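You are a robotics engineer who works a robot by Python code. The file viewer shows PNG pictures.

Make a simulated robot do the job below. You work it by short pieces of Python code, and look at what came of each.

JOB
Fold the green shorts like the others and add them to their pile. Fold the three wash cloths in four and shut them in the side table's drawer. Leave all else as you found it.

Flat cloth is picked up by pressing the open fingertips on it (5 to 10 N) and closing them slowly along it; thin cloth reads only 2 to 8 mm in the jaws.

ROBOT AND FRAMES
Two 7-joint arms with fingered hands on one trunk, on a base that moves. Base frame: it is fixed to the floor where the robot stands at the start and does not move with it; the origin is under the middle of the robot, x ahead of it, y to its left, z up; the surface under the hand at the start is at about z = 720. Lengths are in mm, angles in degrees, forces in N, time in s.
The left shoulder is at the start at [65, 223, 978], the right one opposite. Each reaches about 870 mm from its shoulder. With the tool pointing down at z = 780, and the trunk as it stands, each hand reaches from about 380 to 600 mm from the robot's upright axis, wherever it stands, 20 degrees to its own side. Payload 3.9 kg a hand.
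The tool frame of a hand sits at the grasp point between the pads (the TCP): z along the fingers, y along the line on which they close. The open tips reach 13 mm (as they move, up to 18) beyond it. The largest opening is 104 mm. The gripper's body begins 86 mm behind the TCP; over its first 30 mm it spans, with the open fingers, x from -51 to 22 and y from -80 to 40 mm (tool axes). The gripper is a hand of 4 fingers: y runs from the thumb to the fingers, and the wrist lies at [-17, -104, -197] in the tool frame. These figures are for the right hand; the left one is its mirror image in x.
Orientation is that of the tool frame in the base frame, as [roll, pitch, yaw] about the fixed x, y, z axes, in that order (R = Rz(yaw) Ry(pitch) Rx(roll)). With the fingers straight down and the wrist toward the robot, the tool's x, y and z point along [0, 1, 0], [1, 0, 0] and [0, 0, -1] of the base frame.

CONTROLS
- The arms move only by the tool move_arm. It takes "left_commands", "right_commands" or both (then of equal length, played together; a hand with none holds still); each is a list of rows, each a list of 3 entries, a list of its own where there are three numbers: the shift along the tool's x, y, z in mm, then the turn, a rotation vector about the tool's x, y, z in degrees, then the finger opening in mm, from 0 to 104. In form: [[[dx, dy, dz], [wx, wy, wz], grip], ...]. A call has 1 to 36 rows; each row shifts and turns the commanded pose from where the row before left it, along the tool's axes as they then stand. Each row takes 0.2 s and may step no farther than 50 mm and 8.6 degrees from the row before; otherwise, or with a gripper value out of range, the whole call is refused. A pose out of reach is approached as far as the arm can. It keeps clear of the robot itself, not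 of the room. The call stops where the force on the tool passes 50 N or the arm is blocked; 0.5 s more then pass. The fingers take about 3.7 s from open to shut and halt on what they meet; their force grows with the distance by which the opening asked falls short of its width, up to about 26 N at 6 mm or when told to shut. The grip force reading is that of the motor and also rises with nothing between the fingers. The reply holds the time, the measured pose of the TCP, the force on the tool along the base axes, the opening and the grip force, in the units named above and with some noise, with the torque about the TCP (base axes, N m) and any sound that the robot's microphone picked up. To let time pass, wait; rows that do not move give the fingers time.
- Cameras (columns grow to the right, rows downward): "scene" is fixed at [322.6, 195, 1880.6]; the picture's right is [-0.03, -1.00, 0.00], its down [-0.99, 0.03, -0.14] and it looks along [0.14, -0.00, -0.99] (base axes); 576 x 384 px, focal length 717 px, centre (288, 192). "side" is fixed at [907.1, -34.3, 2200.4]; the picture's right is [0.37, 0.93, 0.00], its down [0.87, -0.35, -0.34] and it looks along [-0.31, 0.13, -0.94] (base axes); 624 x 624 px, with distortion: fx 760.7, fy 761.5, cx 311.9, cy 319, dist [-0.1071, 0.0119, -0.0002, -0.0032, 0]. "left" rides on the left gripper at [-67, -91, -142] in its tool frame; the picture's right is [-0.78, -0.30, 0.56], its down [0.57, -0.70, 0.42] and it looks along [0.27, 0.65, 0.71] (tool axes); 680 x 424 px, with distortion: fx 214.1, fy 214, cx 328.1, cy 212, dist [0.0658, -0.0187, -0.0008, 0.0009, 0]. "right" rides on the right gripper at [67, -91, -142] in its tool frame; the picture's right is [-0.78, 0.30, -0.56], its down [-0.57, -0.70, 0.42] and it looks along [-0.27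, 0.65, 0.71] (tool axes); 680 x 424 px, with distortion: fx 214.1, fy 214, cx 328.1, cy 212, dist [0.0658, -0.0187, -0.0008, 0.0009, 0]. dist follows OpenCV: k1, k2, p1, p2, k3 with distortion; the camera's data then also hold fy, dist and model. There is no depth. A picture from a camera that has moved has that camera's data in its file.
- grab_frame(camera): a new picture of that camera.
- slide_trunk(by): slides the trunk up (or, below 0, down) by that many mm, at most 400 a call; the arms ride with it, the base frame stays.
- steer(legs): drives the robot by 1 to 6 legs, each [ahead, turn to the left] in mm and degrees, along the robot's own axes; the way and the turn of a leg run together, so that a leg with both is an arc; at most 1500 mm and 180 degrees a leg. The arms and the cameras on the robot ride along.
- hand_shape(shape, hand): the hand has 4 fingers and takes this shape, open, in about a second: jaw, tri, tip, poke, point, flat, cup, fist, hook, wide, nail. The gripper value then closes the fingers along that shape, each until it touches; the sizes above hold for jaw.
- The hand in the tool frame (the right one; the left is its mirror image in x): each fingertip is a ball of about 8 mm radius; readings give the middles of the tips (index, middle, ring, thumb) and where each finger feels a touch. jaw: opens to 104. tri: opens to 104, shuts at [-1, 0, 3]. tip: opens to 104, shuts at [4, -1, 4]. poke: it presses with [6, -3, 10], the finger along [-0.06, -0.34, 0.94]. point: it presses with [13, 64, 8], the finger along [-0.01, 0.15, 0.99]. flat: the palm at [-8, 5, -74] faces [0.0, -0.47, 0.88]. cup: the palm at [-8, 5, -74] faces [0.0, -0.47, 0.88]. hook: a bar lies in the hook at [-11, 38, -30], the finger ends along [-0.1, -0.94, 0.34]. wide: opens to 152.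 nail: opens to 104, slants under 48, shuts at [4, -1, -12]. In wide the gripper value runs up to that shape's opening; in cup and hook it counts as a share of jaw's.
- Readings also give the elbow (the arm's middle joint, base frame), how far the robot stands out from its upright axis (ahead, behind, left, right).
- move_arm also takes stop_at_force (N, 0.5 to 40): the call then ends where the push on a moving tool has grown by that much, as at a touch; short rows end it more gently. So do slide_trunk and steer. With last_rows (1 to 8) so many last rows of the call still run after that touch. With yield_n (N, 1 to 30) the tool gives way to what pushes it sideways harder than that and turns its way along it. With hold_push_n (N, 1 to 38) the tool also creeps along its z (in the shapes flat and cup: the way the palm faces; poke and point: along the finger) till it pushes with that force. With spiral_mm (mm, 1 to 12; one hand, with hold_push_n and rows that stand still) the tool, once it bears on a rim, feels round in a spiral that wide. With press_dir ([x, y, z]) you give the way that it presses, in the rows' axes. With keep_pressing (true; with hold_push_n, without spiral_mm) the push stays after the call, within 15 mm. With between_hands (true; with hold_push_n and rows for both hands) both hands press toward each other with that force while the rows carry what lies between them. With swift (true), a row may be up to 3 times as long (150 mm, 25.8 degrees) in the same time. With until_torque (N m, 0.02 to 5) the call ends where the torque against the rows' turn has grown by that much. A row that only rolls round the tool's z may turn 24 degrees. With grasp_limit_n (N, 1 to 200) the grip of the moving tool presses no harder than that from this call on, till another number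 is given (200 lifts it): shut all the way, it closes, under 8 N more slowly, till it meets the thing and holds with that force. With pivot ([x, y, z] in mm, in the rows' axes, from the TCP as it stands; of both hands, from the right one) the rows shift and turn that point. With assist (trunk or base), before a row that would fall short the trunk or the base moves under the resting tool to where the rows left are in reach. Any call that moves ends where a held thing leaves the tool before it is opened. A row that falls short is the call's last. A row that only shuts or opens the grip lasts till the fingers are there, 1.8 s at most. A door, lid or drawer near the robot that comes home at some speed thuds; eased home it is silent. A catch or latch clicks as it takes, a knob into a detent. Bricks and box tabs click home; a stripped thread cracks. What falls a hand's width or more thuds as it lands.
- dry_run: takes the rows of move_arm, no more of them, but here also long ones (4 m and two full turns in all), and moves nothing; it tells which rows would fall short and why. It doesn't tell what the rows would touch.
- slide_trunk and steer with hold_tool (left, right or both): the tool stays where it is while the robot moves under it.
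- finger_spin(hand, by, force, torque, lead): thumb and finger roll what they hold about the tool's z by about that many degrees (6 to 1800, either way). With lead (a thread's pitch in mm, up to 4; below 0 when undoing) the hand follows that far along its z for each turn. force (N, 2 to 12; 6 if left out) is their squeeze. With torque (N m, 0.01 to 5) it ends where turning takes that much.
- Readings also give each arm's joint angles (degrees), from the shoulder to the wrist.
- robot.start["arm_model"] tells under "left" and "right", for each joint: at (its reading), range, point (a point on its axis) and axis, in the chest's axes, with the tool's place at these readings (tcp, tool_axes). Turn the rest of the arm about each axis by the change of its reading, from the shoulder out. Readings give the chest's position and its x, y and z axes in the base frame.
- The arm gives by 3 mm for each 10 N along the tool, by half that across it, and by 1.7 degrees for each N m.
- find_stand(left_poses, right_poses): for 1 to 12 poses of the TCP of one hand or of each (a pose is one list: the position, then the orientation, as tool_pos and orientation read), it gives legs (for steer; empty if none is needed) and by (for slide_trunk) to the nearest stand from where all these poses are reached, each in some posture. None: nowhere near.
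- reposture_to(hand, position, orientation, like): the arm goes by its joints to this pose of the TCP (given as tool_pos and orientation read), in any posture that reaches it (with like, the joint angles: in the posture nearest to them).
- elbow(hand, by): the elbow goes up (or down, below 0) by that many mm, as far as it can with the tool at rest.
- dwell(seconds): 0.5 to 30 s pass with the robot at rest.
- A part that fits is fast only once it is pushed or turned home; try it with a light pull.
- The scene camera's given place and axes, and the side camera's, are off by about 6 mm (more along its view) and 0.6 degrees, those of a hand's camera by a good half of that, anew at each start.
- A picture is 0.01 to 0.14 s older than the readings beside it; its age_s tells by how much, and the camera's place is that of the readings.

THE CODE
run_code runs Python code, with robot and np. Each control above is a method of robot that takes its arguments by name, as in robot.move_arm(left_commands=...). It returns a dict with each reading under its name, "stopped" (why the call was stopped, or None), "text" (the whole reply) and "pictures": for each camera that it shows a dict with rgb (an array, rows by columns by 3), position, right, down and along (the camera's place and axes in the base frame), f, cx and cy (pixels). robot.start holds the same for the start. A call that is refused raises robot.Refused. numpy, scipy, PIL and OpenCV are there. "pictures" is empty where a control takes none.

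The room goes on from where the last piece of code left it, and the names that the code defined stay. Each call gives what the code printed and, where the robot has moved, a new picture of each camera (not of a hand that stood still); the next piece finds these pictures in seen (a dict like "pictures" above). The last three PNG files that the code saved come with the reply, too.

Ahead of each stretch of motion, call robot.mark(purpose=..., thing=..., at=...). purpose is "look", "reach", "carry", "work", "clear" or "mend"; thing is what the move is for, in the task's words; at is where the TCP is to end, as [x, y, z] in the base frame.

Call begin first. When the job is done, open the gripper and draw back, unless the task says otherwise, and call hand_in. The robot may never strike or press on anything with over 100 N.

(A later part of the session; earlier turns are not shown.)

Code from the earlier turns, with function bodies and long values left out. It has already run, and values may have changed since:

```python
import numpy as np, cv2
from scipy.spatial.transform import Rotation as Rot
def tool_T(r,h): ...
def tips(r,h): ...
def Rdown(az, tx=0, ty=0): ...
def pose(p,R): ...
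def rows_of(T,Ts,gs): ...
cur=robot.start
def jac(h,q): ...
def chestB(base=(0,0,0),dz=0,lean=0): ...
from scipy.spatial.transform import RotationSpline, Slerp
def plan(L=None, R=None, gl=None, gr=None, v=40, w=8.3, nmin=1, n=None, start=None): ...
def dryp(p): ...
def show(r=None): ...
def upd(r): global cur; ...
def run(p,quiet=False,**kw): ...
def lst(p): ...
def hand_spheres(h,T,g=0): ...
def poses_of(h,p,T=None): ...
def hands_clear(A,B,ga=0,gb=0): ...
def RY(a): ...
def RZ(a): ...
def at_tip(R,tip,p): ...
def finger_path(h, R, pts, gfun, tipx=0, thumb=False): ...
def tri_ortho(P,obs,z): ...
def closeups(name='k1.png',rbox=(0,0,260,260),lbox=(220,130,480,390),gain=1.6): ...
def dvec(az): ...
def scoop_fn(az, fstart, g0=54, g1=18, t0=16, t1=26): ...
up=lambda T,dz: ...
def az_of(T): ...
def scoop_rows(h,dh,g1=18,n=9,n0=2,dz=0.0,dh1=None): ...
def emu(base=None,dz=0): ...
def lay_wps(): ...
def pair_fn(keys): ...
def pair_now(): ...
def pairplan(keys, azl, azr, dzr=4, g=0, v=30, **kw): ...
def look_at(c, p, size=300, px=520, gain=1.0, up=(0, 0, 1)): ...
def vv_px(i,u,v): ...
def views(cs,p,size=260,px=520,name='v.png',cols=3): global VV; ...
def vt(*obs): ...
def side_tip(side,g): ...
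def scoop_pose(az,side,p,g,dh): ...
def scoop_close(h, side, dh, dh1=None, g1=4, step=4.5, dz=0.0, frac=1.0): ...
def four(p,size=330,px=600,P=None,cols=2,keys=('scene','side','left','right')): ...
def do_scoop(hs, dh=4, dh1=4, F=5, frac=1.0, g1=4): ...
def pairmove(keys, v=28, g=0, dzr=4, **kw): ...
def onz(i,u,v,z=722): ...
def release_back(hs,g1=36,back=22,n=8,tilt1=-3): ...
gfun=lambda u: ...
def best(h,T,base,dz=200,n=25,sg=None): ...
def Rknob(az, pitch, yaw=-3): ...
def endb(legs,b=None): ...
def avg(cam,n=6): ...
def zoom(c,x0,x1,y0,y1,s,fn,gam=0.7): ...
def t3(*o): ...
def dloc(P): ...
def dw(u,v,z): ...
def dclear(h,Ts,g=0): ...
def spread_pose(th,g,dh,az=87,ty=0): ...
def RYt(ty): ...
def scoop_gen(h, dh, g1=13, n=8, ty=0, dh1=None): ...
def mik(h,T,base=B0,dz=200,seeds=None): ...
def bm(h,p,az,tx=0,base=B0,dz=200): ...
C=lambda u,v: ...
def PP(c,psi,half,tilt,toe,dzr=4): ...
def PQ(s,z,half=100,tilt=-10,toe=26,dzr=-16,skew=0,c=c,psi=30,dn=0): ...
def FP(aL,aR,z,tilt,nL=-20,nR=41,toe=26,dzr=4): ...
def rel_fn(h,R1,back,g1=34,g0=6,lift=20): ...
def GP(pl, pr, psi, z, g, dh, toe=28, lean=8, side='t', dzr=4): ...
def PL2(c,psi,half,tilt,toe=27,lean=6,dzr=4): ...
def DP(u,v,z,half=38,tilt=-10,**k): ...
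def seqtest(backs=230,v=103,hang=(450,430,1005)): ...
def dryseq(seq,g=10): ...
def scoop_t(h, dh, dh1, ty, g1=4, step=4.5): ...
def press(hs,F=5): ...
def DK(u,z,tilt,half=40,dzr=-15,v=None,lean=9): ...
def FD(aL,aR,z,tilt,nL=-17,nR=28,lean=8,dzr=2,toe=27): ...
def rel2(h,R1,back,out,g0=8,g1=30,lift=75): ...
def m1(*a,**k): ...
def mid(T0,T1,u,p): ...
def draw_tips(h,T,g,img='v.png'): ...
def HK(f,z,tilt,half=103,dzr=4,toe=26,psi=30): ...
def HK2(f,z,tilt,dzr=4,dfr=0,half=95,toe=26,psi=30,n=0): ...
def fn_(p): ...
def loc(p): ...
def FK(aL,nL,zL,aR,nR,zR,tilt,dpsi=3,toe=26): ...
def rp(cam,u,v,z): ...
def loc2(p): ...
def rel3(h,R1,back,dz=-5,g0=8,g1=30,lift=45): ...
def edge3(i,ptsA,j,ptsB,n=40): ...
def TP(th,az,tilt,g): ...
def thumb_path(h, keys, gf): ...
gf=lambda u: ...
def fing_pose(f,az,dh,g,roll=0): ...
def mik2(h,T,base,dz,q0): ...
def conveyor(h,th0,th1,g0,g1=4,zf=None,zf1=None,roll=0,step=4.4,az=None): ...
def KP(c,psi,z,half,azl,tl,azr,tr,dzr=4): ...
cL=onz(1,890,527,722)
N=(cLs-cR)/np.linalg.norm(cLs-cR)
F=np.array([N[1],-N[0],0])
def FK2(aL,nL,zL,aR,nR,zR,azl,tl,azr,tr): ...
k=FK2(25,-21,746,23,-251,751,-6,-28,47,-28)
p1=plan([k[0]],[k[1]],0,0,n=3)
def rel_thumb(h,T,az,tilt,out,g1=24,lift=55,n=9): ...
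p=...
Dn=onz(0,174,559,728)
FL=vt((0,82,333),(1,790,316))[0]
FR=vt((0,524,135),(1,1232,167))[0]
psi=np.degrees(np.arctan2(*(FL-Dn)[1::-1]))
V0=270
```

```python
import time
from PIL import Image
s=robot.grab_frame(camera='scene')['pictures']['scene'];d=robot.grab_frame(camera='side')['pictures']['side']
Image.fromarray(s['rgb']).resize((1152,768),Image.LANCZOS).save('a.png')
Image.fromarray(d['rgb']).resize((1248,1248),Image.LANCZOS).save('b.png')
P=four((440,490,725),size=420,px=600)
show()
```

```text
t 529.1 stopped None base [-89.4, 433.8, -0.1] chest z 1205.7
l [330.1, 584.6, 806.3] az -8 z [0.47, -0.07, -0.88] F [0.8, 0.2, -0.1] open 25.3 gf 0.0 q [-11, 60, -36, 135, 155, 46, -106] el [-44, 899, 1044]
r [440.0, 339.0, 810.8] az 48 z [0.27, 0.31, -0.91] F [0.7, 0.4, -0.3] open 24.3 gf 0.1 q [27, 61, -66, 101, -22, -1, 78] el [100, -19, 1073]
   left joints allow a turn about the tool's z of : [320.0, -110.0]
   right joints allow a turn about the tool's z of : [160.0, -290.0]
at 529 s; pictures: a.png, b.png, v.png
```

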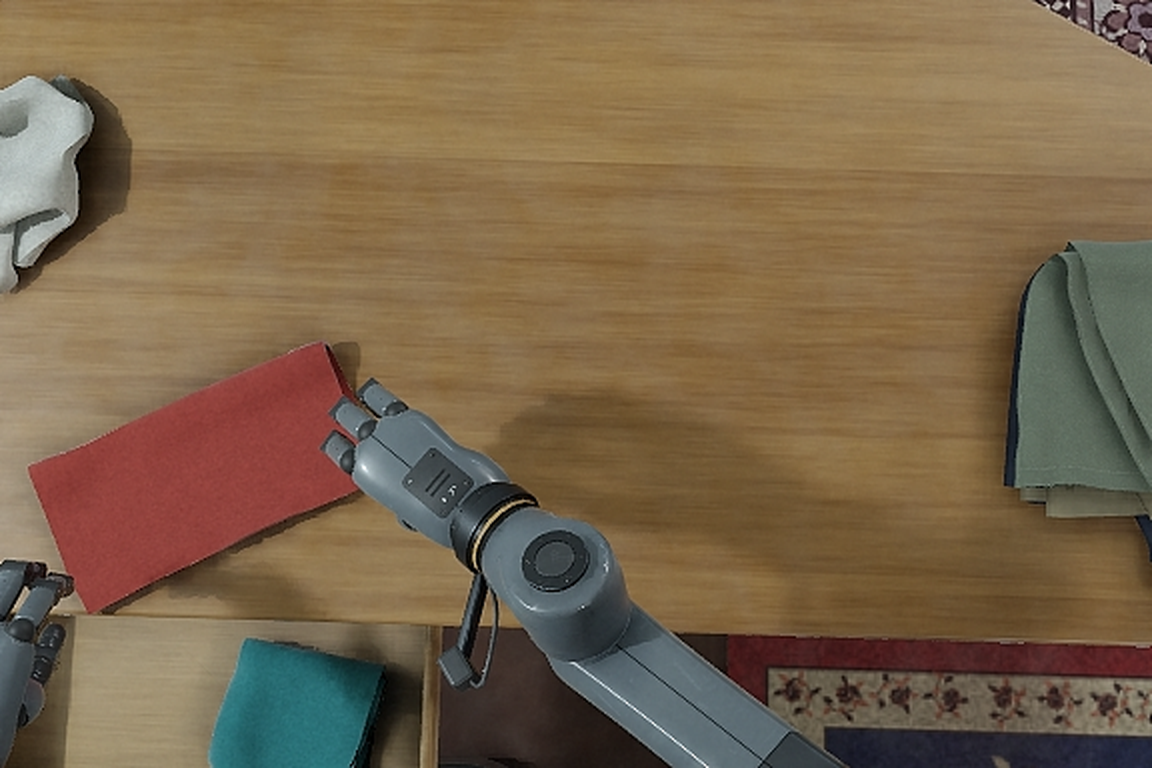

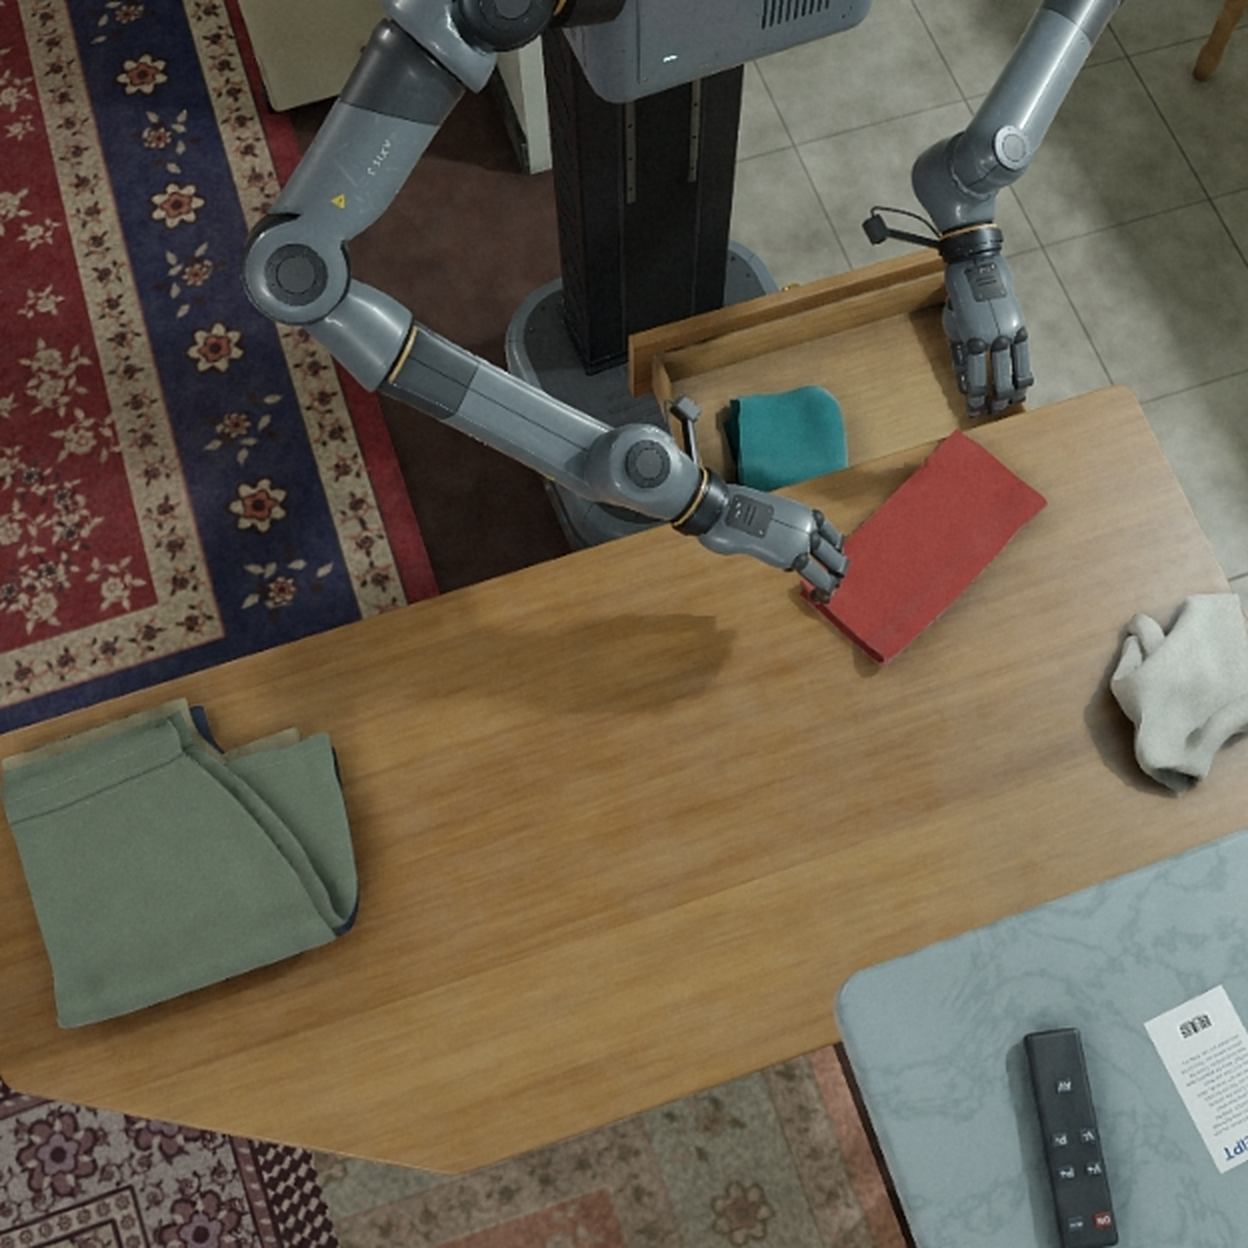

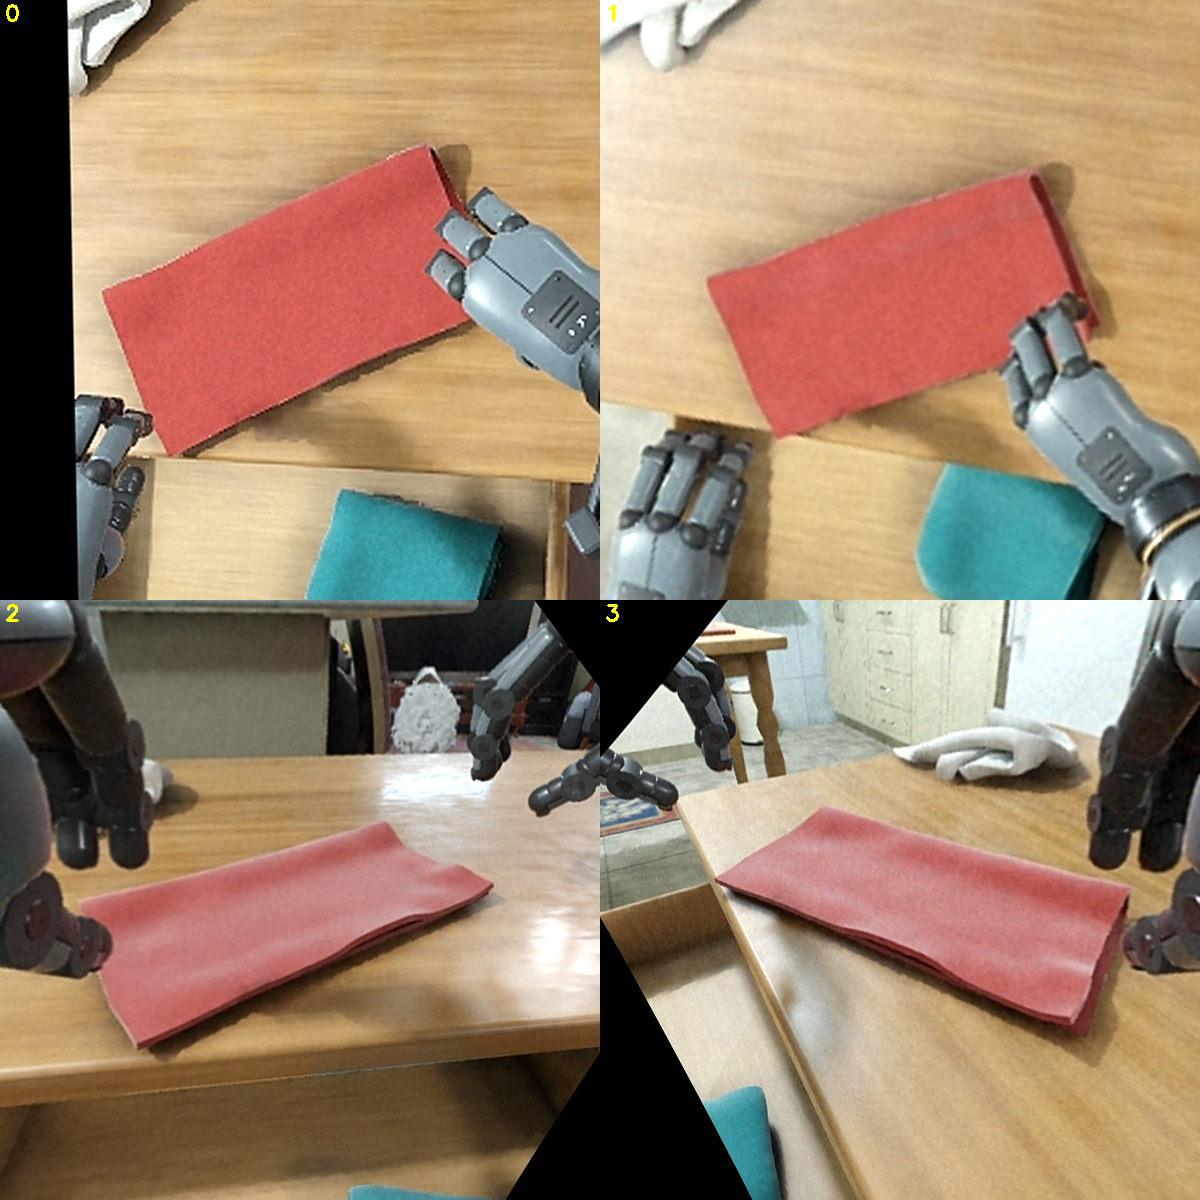

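```python
for nm,(i,u,v,z) in {'Dn L':(2,139,1046,726),'nr L':(2,494,886,730),'FR L':(2,387,823,738),'edgeL1':(2,10,1062,717),'edgeL2':(2,300,1040,717),'edgeL3':(2,590,1021,717),
   'Dn R':(3,716,879,726),'FL R':(3,824,808,732),'FR R':(3,1130,888,738),'nr R':(3,1086,1037,722),'edgeR1':(3,700,860,717),'edgeR2':(3,790,1030,717),'edgeR3':(3,870,1180,717),
   'Dn s':(0,167,455,726),'FL s':(0,104,290,730),'FR s':(0,431,146,736)}.items():
    print(nm,np.round(onz(i,u,v,z),1))
b0=(-89.4,433.8,-0.1)
for az in(-69,-40,-3): print('spin',az,bm('left',(439,488,732),az,0,base=b0,dz=226))
for yc in(470,510,550):
    A,B=PL2((312,yc,722),-3,38,-45,toe=27,lean=6)
    print(yc,mik('left',A,b0,226),mik('right',B,b0,226),round(hands_clear(A,B,30,30)),dclear('left',A,30),dclear('right',B,30))
```

```text
Dn L [326.3 585.1 726. ]
nr L [425.9 351.6 730. ]
FR L [535.1 393.5 738. ]
edgeL1 [335.7 645.2 717. ]
edgeL2 [324.3 511.1 717. ]
edgeL3 [309.9 363.5 717. ]
Dn R [341.1 588.8 726. ]
FL R [460.7 649.2 732. ]
FR R [565.9 398.9 738. ]
nr R [451.9 344.3 722. ]
edgeR1 [340.7 642.4 717. ]
edgeR2 [333.7 434.8 717. ]
edgeR3 [331.  350.7 717. ]
Dn s [331.9 586.9 726. ]
FL s [449.9 634.  730. ]
FR s [543.  394.6 736. ]
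spin -69 (51, [21, 28, -40, 93, 53, -58, -32])
spin -40 (46, [13, 23, -40, 98, 23, -55, 4])
spin -3 (48, [16, 25, -53, 96, -4, -65, 60])
470 (31, [-35, 13, -32, 113, 41, 2, -60]) (18, [-41, -5, -34, 111, 55, 0, -91]) 7 {'top': -1, 'rwall': 168, 'lwall': 113, 'front': 70, 'panel': 49} {'top': 3, 'rwall': 83, 'lwall': 245, 'front': 74, 'panel': 52}
510 (32, [-34, 20, -31, 112, 31, 6, -44]) (53, [15, 30, -87, 89, -73, -62, 103]) 7 {'top': -1, 'rwall': 206, 'lwall': 92, 'front': 70, 'panel': 48} {'top': 3, 'rwall': 96, 'lwall': 207, 'front': 74, 'panel': 51}
550 (32, [-34, 27, -29, 112, 28, 9, -35]) (47, [23, 24, -94, 85, -65, -68, 103]) 7 {'top': -1, 'rwall': 244, 'lwall': 79, 'front': 69, 'panel': 47} {'top': 3, 'rwall': 116, 'lwall': 170, 'front': 73, 'panel': 50}
at 529 s; pictures: none, as the robot has not moved
```

```python
def simj(h,q1,g=25,n=13,other=None):
    q0=np.array(cur[h+'_joint angles']);b=tuple(cur['robot x, y, heading']);C=chestB(b,cur['chest position'][2]-979.4,0)
    for u in np.linspace(0,1,n):
        q=q0+(np.array(q1)-q0)*u;P,R,J,pts=jac(h,q);T=C@pose(P,R);c,r=hand_spheres(h,T,g)
        oc=None
        if other is not None: oc=round(hands_clear(T,other,g,25)) if h=='left' else round(hands_clear(other,T,25,g))
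        print(round(u,2),T[:3,3].round(),'z',T[:3,2].round(2),'low',round((c[:,2]-r).min()),oc)
Tw=pose((430,495,815),Rdown(-67,0))
m=mik('left',Tw,b0,226);print(m)
simj('left',m[1],other=tool_T(cur,'right'))
print(robot.dry_run(left_commands=rows_of(tool_T(cur,'left'),[Tw],25))['text'])
```

```text
(38, [15, 20, -26, 106, 45, -77, -30])
0.0 [333. 585. 804.] z [ 0.5 -0.1 -0.9] low 782 212
0.08 [370. 554. 837.] z [ 0.6 -0.2 -0.8] low 812 171
0.17 [394. 524. 867.] z [ 0.7 -0.3 -0.7] low 841 136
0.25 [407. 495. 891.] z [ 0.7 -0.5 -0.6] low 861 112
0.33 [412. 469. 906.] z [ 0.6 -0.6 -0.6] low 864 93
0.42 [413. 448. 910.] z [ 0.6 -0.6 -0.6] low 869 73
0.5 [411. 432. 905.] z [ 0.5 -0.7 -0.6] low 876 57
0.58 [411. 424. 892.] z [ 0.4 -0.6 -0.7] low 866 45
0.67 [412. 424. 874.] z [ 0.3 -0.6 -0.8] low 849 39
0.75 [415. 432. 854.] z [ 0.2 -0.5 -0.8] low 832 37
0.83 [419. 447. 836.] z [ 0.2 -0.3 -0.9] low 816 48
0.92 [423. 469. 821.] z [ 0.1 -0.2 -1. ] low 805 56
1.0 [426. 495. 812.] z [-0. -0. -1.] low 798 74
left hand would fall short: row 1 (row 1: joint 5 at its end (1 is at the shoulder); short by 98.0 mm and 46.0 degrees; another posture of the arm reaches the last pose; with assist the robot looks for a place from which the rows are in reach)
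left fingertips at the last pose, as now bent (base frame): [[429.0, 473.0, 812.0], [448.0, 481.0, 812.0], [466.0, 489.0, 816.0], [422.0, 514.0, 813.0]]
at 529 s; pictures: scene, side
```

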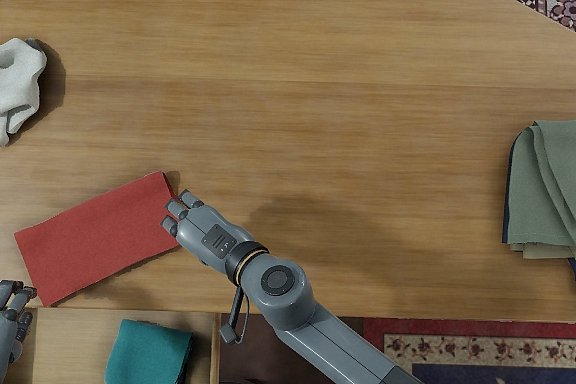

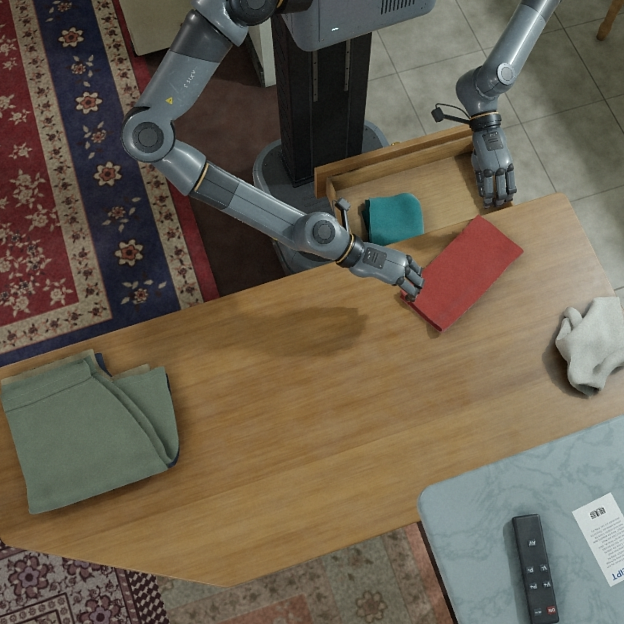

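```python
Tw=pose((428,492,800),Rdown(-67,0))
robot.mark(purpose='reach',thing='red wash cloth',at=[428,492,800])
eul=Rot.from_matrix(Tw[:3,:3]).as_euler('xyz',degrees=True)
r=robot.reposture_to(hand='left',position=Tw[:3,3].tolist(),orientation=eul.tolist(),like=[16,26,-36,100,45,-66,-28]);upd(r);show()
P=four((432,490,725),size=400,px=600)
```

```text
t 532.5 stopped None base [-89.4, 433.8, -0.1] chest z 1205.9
l [428.6, 492.1, 800.0] az -67 z [-0.0, -0.0, -1.0] F [0.2, 0.4, 0.4] open 25.3 gf 0.0 q [18, 28, -33, 104, 50, -69, -27] el [98, 771, 964]
r [440.3, 339.1, 810.4] az 48 z [0.27, 0.31, -0.91] F [1.2, 0.4, -0.9] open 24.3 gf 0.1 q [27, 61, -66, 101, -22, -1, 78] el [100, -19, 1073]
at 532 s; pictures: scene, left, side, v.png
```

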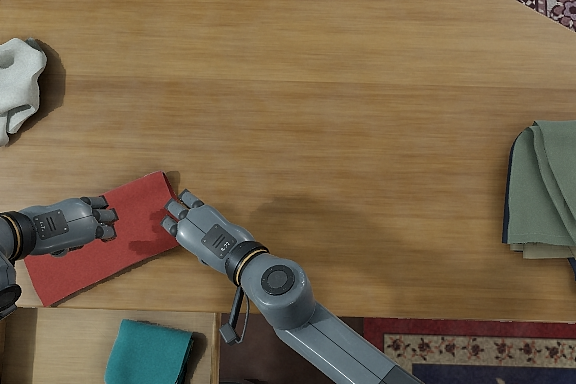

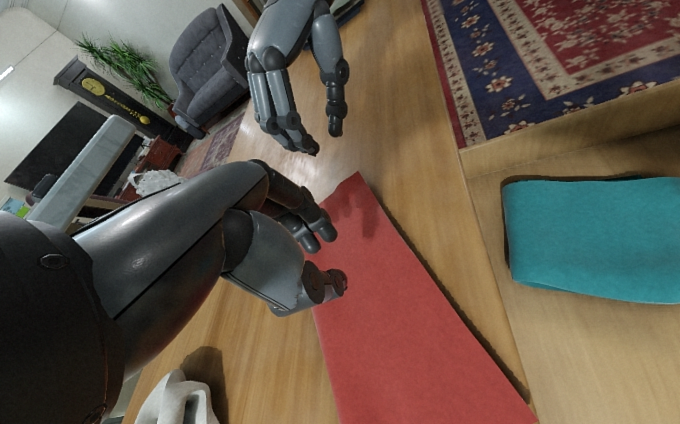

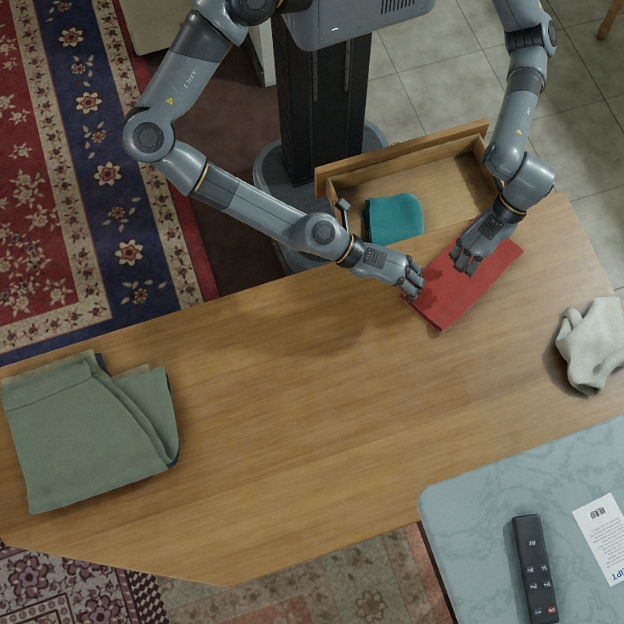

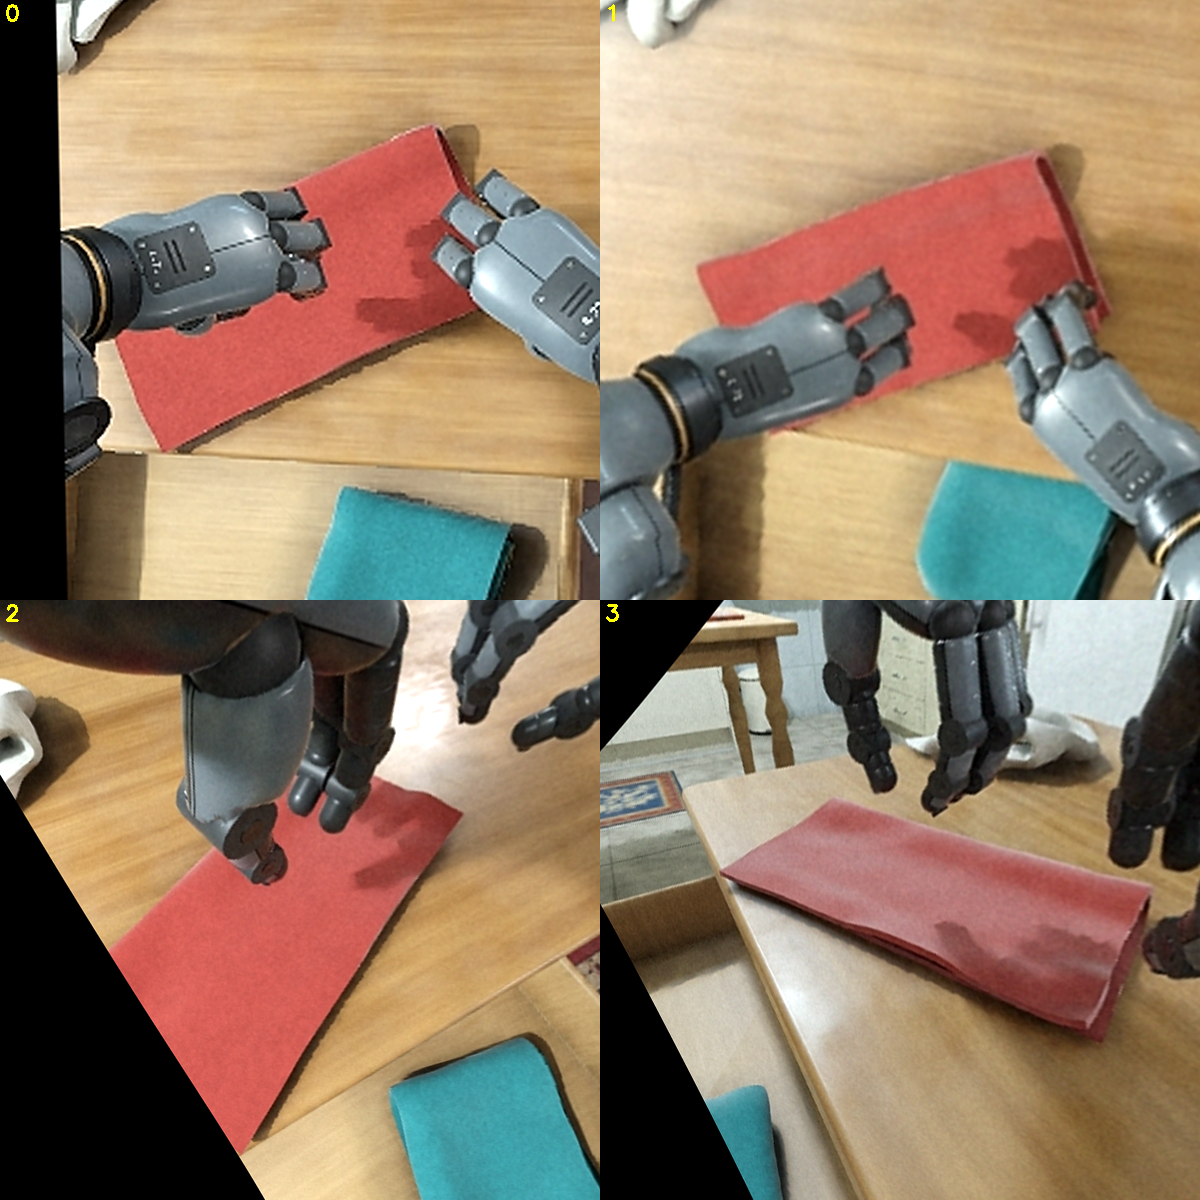

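```python
cS=np.array([433,490,0.]);Rs0=Rdown(-67,0)
TL=at_tip(Rs0,(5,0,2.5),(cS[0],cS[1],743))
TR=pose((262,448,768),RZ(-3)@RY(-36)@Rdown(27))@RYt(6)
TRm=pose((350,380,800),Rdown(38,-28))
p=plan(L=[TL],R=[TRm,TR],gl=88,gr=38,n=12)
print(dryp(p));print([round(hands_clear(at_tip(Rdown(a,0),(5,0,2.5),(430,500,737)),TR,88,38)) for a in(-67,-45,-25,-3)],dclear('right',TR,38))
if 'every' in dryp(p)[1]:
    robot.mark(purpose='reach',thing='red wash cloth',at=TL[:3,3].round().tolist())
    run(p);print(tips(cur,'left').round(1))
    press(['left'],4);print(tips(cur,'left').round(1))
    P=four((432,490,725),size=400,px=600)
```

```text
(12, 'every row is in reach')
[89, 56, 40, 41] {'top': 56, 'rwall': 128, 'lwall': 246, 'front': 139, 'panel': 111}
t 535.2 stopped None base [-89.4, 433.8, -0.1] chest z 1205.8
l [427.8, 487.9, 745.9] az -67 z [-0.0, 0.01, -1.0] F [0.1, 0.2, 0.3] open 87.0 gf 0.1 q [17, 25, -36, 97, 48, -62, -30] el [93, 760, 956]
r [261.2, 448.4, 768.7] az 29 z [0.55, 0.06, -0.83] F [1.4, -0.8, -1.1] open 36.5 gf 0.0 q [-12, 32, -66, 107, -75, -45, 82] el [-71, 83, 950]
   left joints allow a turn about the tool's z of : [170.0, -80.0]
   right joints allow a turn about the tool's z of : [80.0, -150.0]
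[[436.2 437.1 741.2]
 [458.4 445.9 741.5]
 [479.4 454.1 745.4]
 [406.9 536.7 743.3]]
left pressed [-0.2, 0.2, 2.1] [730.8 731.1 732.9] None
[[436.3 437.  730.8]
 [458.5 445.8 731.1]
 [479.5 454.  735. ]
 [407.  536.6 732.9]]
at 537 s; pictures: scene, right, left, side, v.png
```

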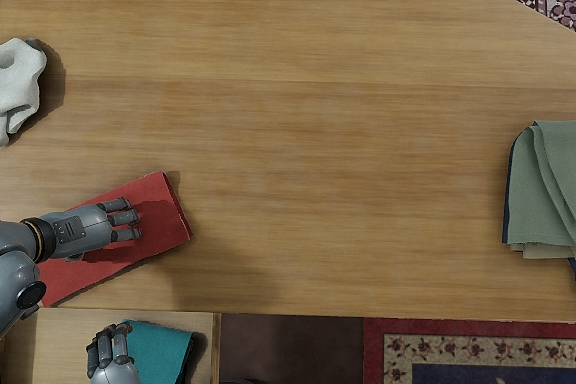

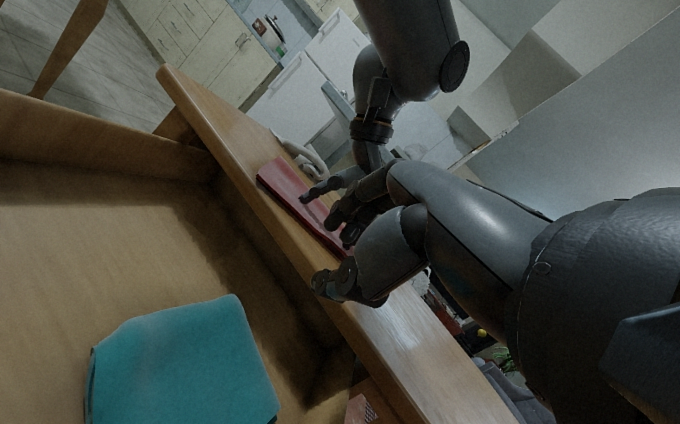

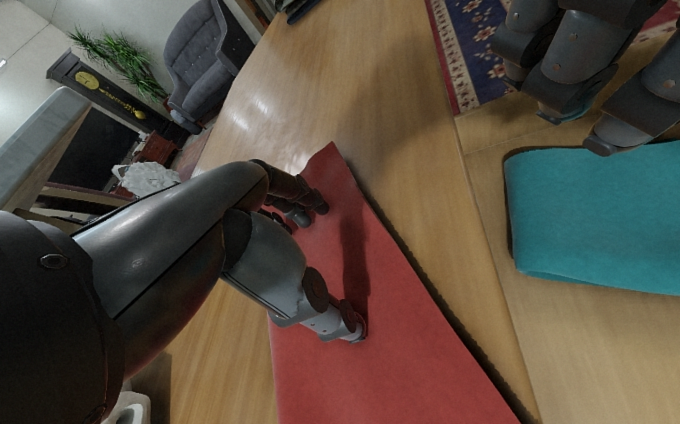

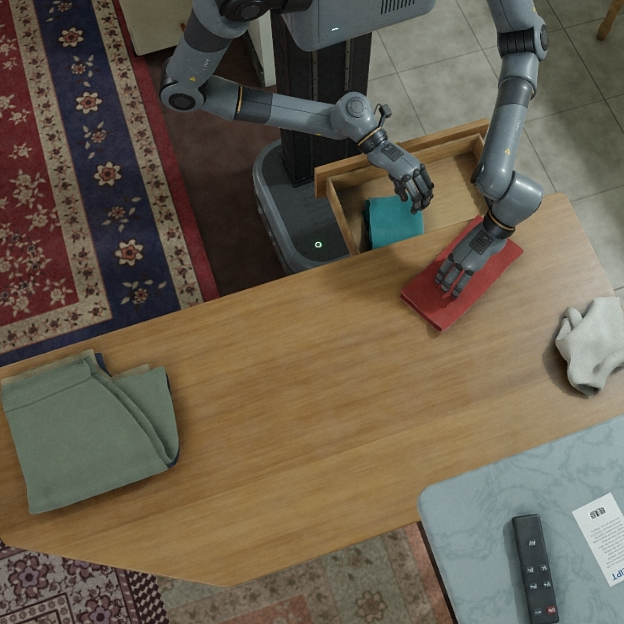

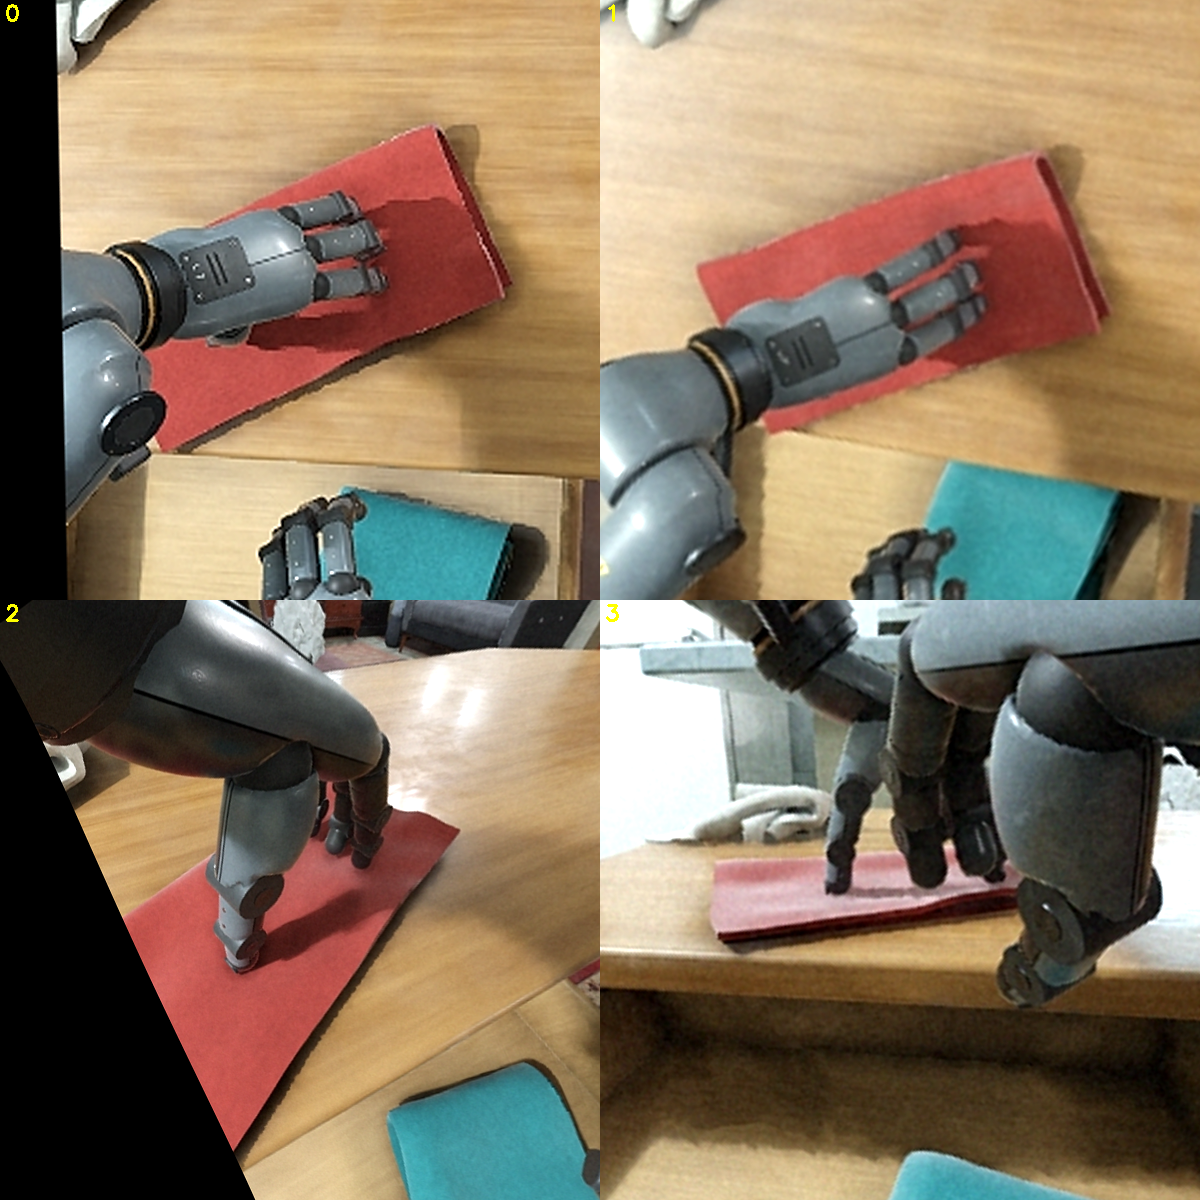

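```python
T=tool_T(cur,'left');c0=T[:3,3]+T[:3,:3]@np.array([5,0,2.5]);a0=az_of(T)
def spin(a1,c1,n):
    T=tool_T(cur,'left');c0=T[:3,3]+T[:3,:3]@np.array([5,0,2.5]);a0=az_of(T);c1=np.r_[c1,c0[2]]
    return plan(L=lambda u:at_tip(Rdown(a0+(a1-a0)*u,0),(5,0,2.5),c0+(c1-c0)*u),gl=88,n=n)
p=spin(-36,(435,500),9);print(dryp(p))
robot.mark(purpose='work',thing='red wash cloth',at=[429,510,733])
run(p,hold_push_n=4);print(tips(cur,'left').round(1))
P=four((420,500,725),size=400,px=600)
```

```text
(9, 'every row is in reach')
t 539.6 stopped None base [-89.4, 433.8, -0.1] chest z 1205.7
l [431.6, 496.9, 734.8] az -36 z [0.01, 0.0, -1.0] F [-0.5, 0.4, 6.1] open 85.8 gf 6.2 q [7, 16, -34, 99, 16, -58, 1] el [39, 722, 928]
r [261.0, 448.4, 768.4] az 29 z [0.55, 0.06, -0.83] F [1.2, -0.7, -1.1] open 36.5 gf 0.0 q [-11, 32, -66, 107, -75, -45, 82] el [-70, 82, 950]
   left joints allow a turn about the tool's z of : [190.0, -50.0]
[[462.1 461.7 729.5]
 [477.9 477.3 730.9]
 [491.1 496.5 735.6]
 [398.5 520.7 729.4]]
at 540 s; pictures: scene, left, side, v.png
```

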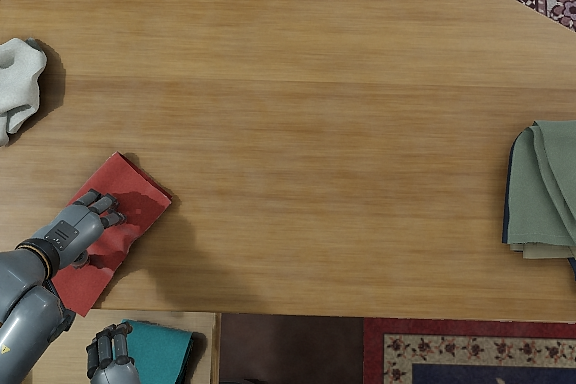

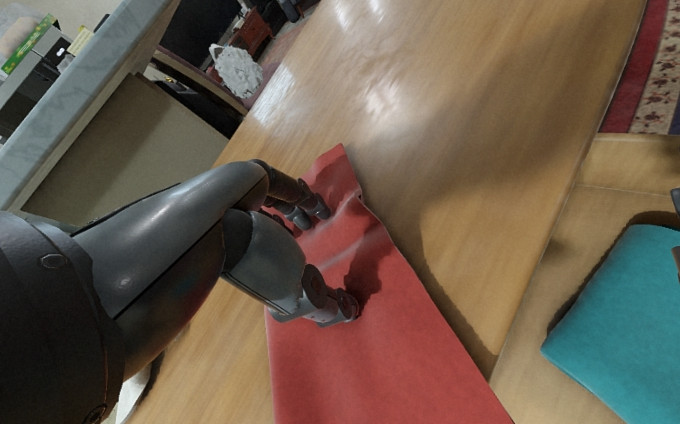

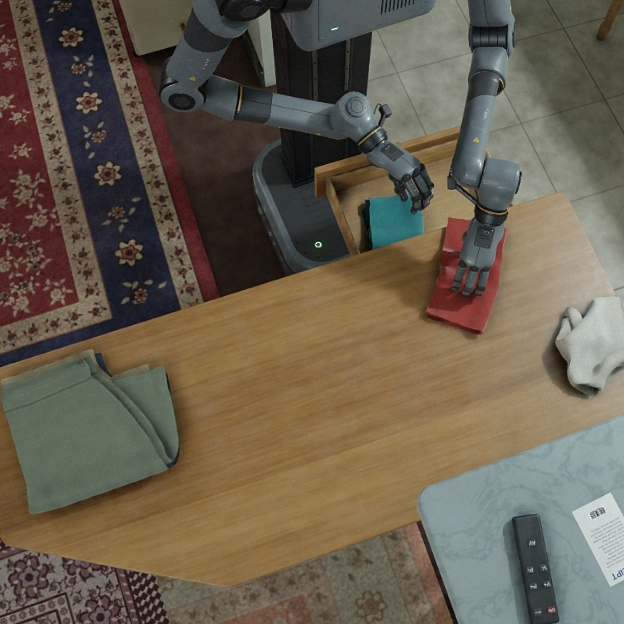

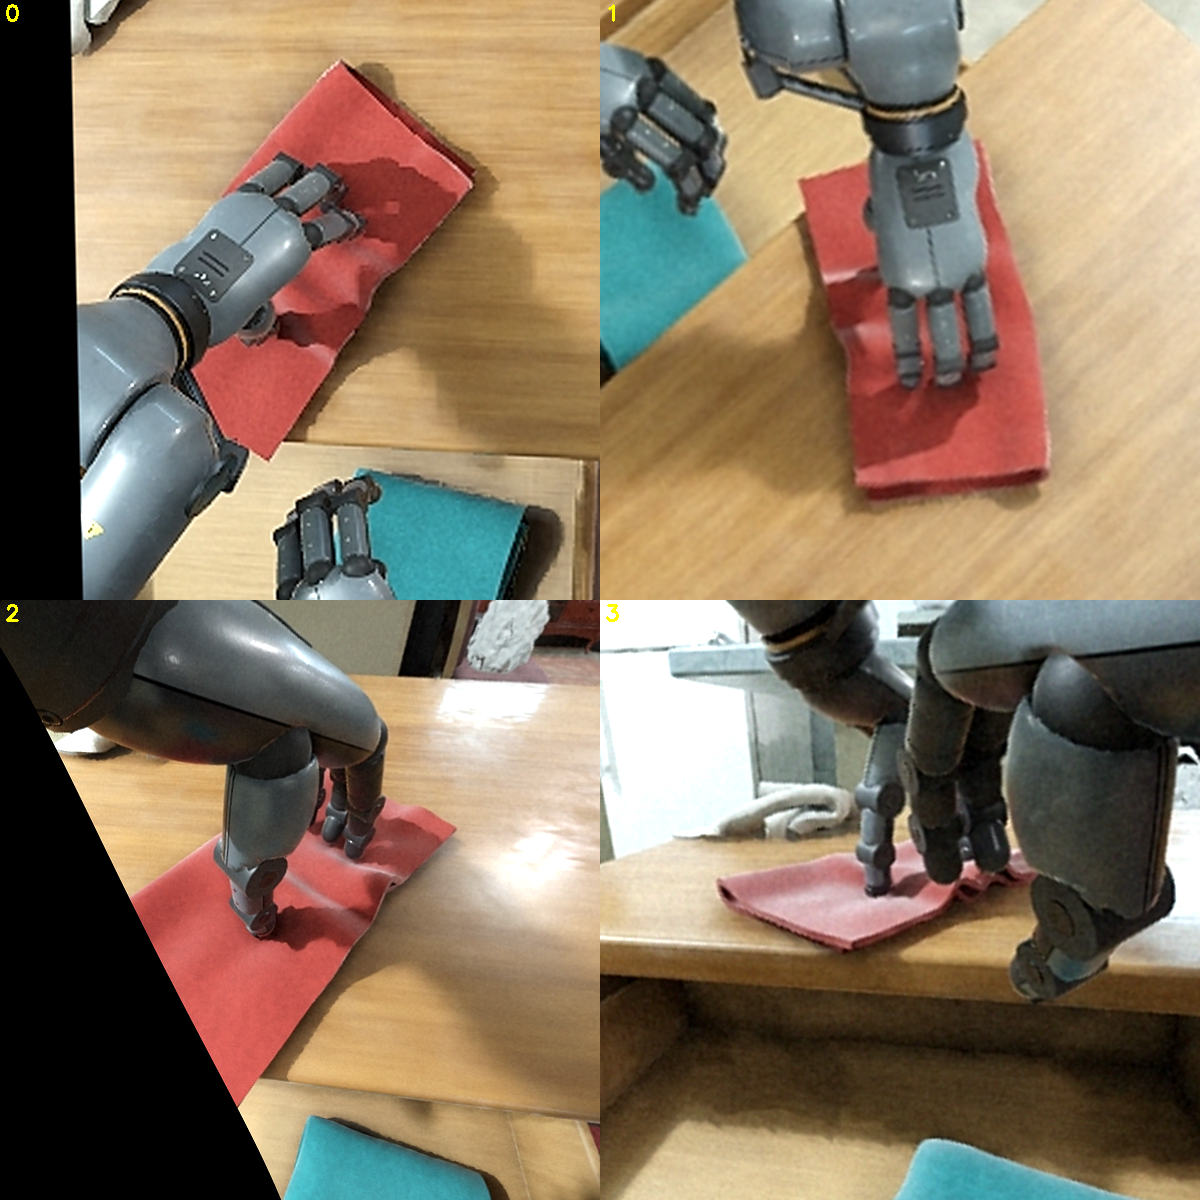

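```python
for nm,(i,u,v,z) in {'Dn s':(0,270,460,726),'nr s':(0,474,185,728),'FR s':(0,342,61,736),'Dn d':(1,799,179,726),'FL d':(1,981,141,732),'edge s1':(0,300,442,719),'edge s2':(0,580,459,719),'Dn R':(3,852,940,727),'FL R':(3,718,880,732),'edgeL1':(2,262,1080,718),'edgeL2':(2,595,1117,718)}.items():
    print(nm,np.round(onz(i,u,v,z),1))
print(vt((0,270,460),(1,799,179)), vt((1,981,141),(3,718,880)))
```

```text
Dn s [313.7 520.4 726. ]
nr s [492.8 382.1 728. ]
FR s [577.4 468.4 736. ]
Dn d [307.7 522.1 726. ]
FL d [382.8 624.8 732. ]
edge s1 [325.6 501.6 719. ]
edge s2 [315.2 316.3 719. ]
Dn R [339.9 516.5 727. ]
FL R [431.4 631.2 732. ]
edgeL1 [319.  512.8 718. ]
edgeL2 [313.3 360.2 718. ]
(array([314. , 516.1, 741.6]), array([0.1, 0.1])) (array([389.3, 614.5, 745.3]), array([4.1, 4.1]))
at 540 s; pictures: none, as the robot has not moved
```

```python
p=spin(-2,(415,512),9);print(dryp(p))
robot.mark(purpose='work',thing='red wash cloth',at=[415,507,733])
run(p,hold_push_n=2.5);print(tips(cur,'left').round(1))
P=four((380,510,725),size=400,px=600)
```

```text
(9, 'every row is in reach')
t 542.0 stopped None base [-89.4, 433.8, -0.1] chest z 1205.7
l [415.0, 506.6, 734.5] az -2 z [-0.0, -0.01, -1.0] F [0.9, -0.2, 2.9] open 80.8 gf 0.1 q [-3, 2, -31, 98, -18, -62, 32] el [-12, 655, 915]
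r [261.4, 448.3, 768.2] az 29 z [0.55, 0.06, -0.83] F [1.3, -0.7, -1.2] open 36.5 gf 0.0 q [-11, 32, -66, 107, -75, -45, 82] el [-70, 82, 950]
   left joints allow a turn about the tool's z of : [230.0, -20.0]
[[462.7 493.3 729.3]
 [463.7 515.3 730.6]
 [457.9 537.9 734.5]
 [370.4 508.5 730.9]]
at 542 s; pictures: scene, left, side, v.png
```

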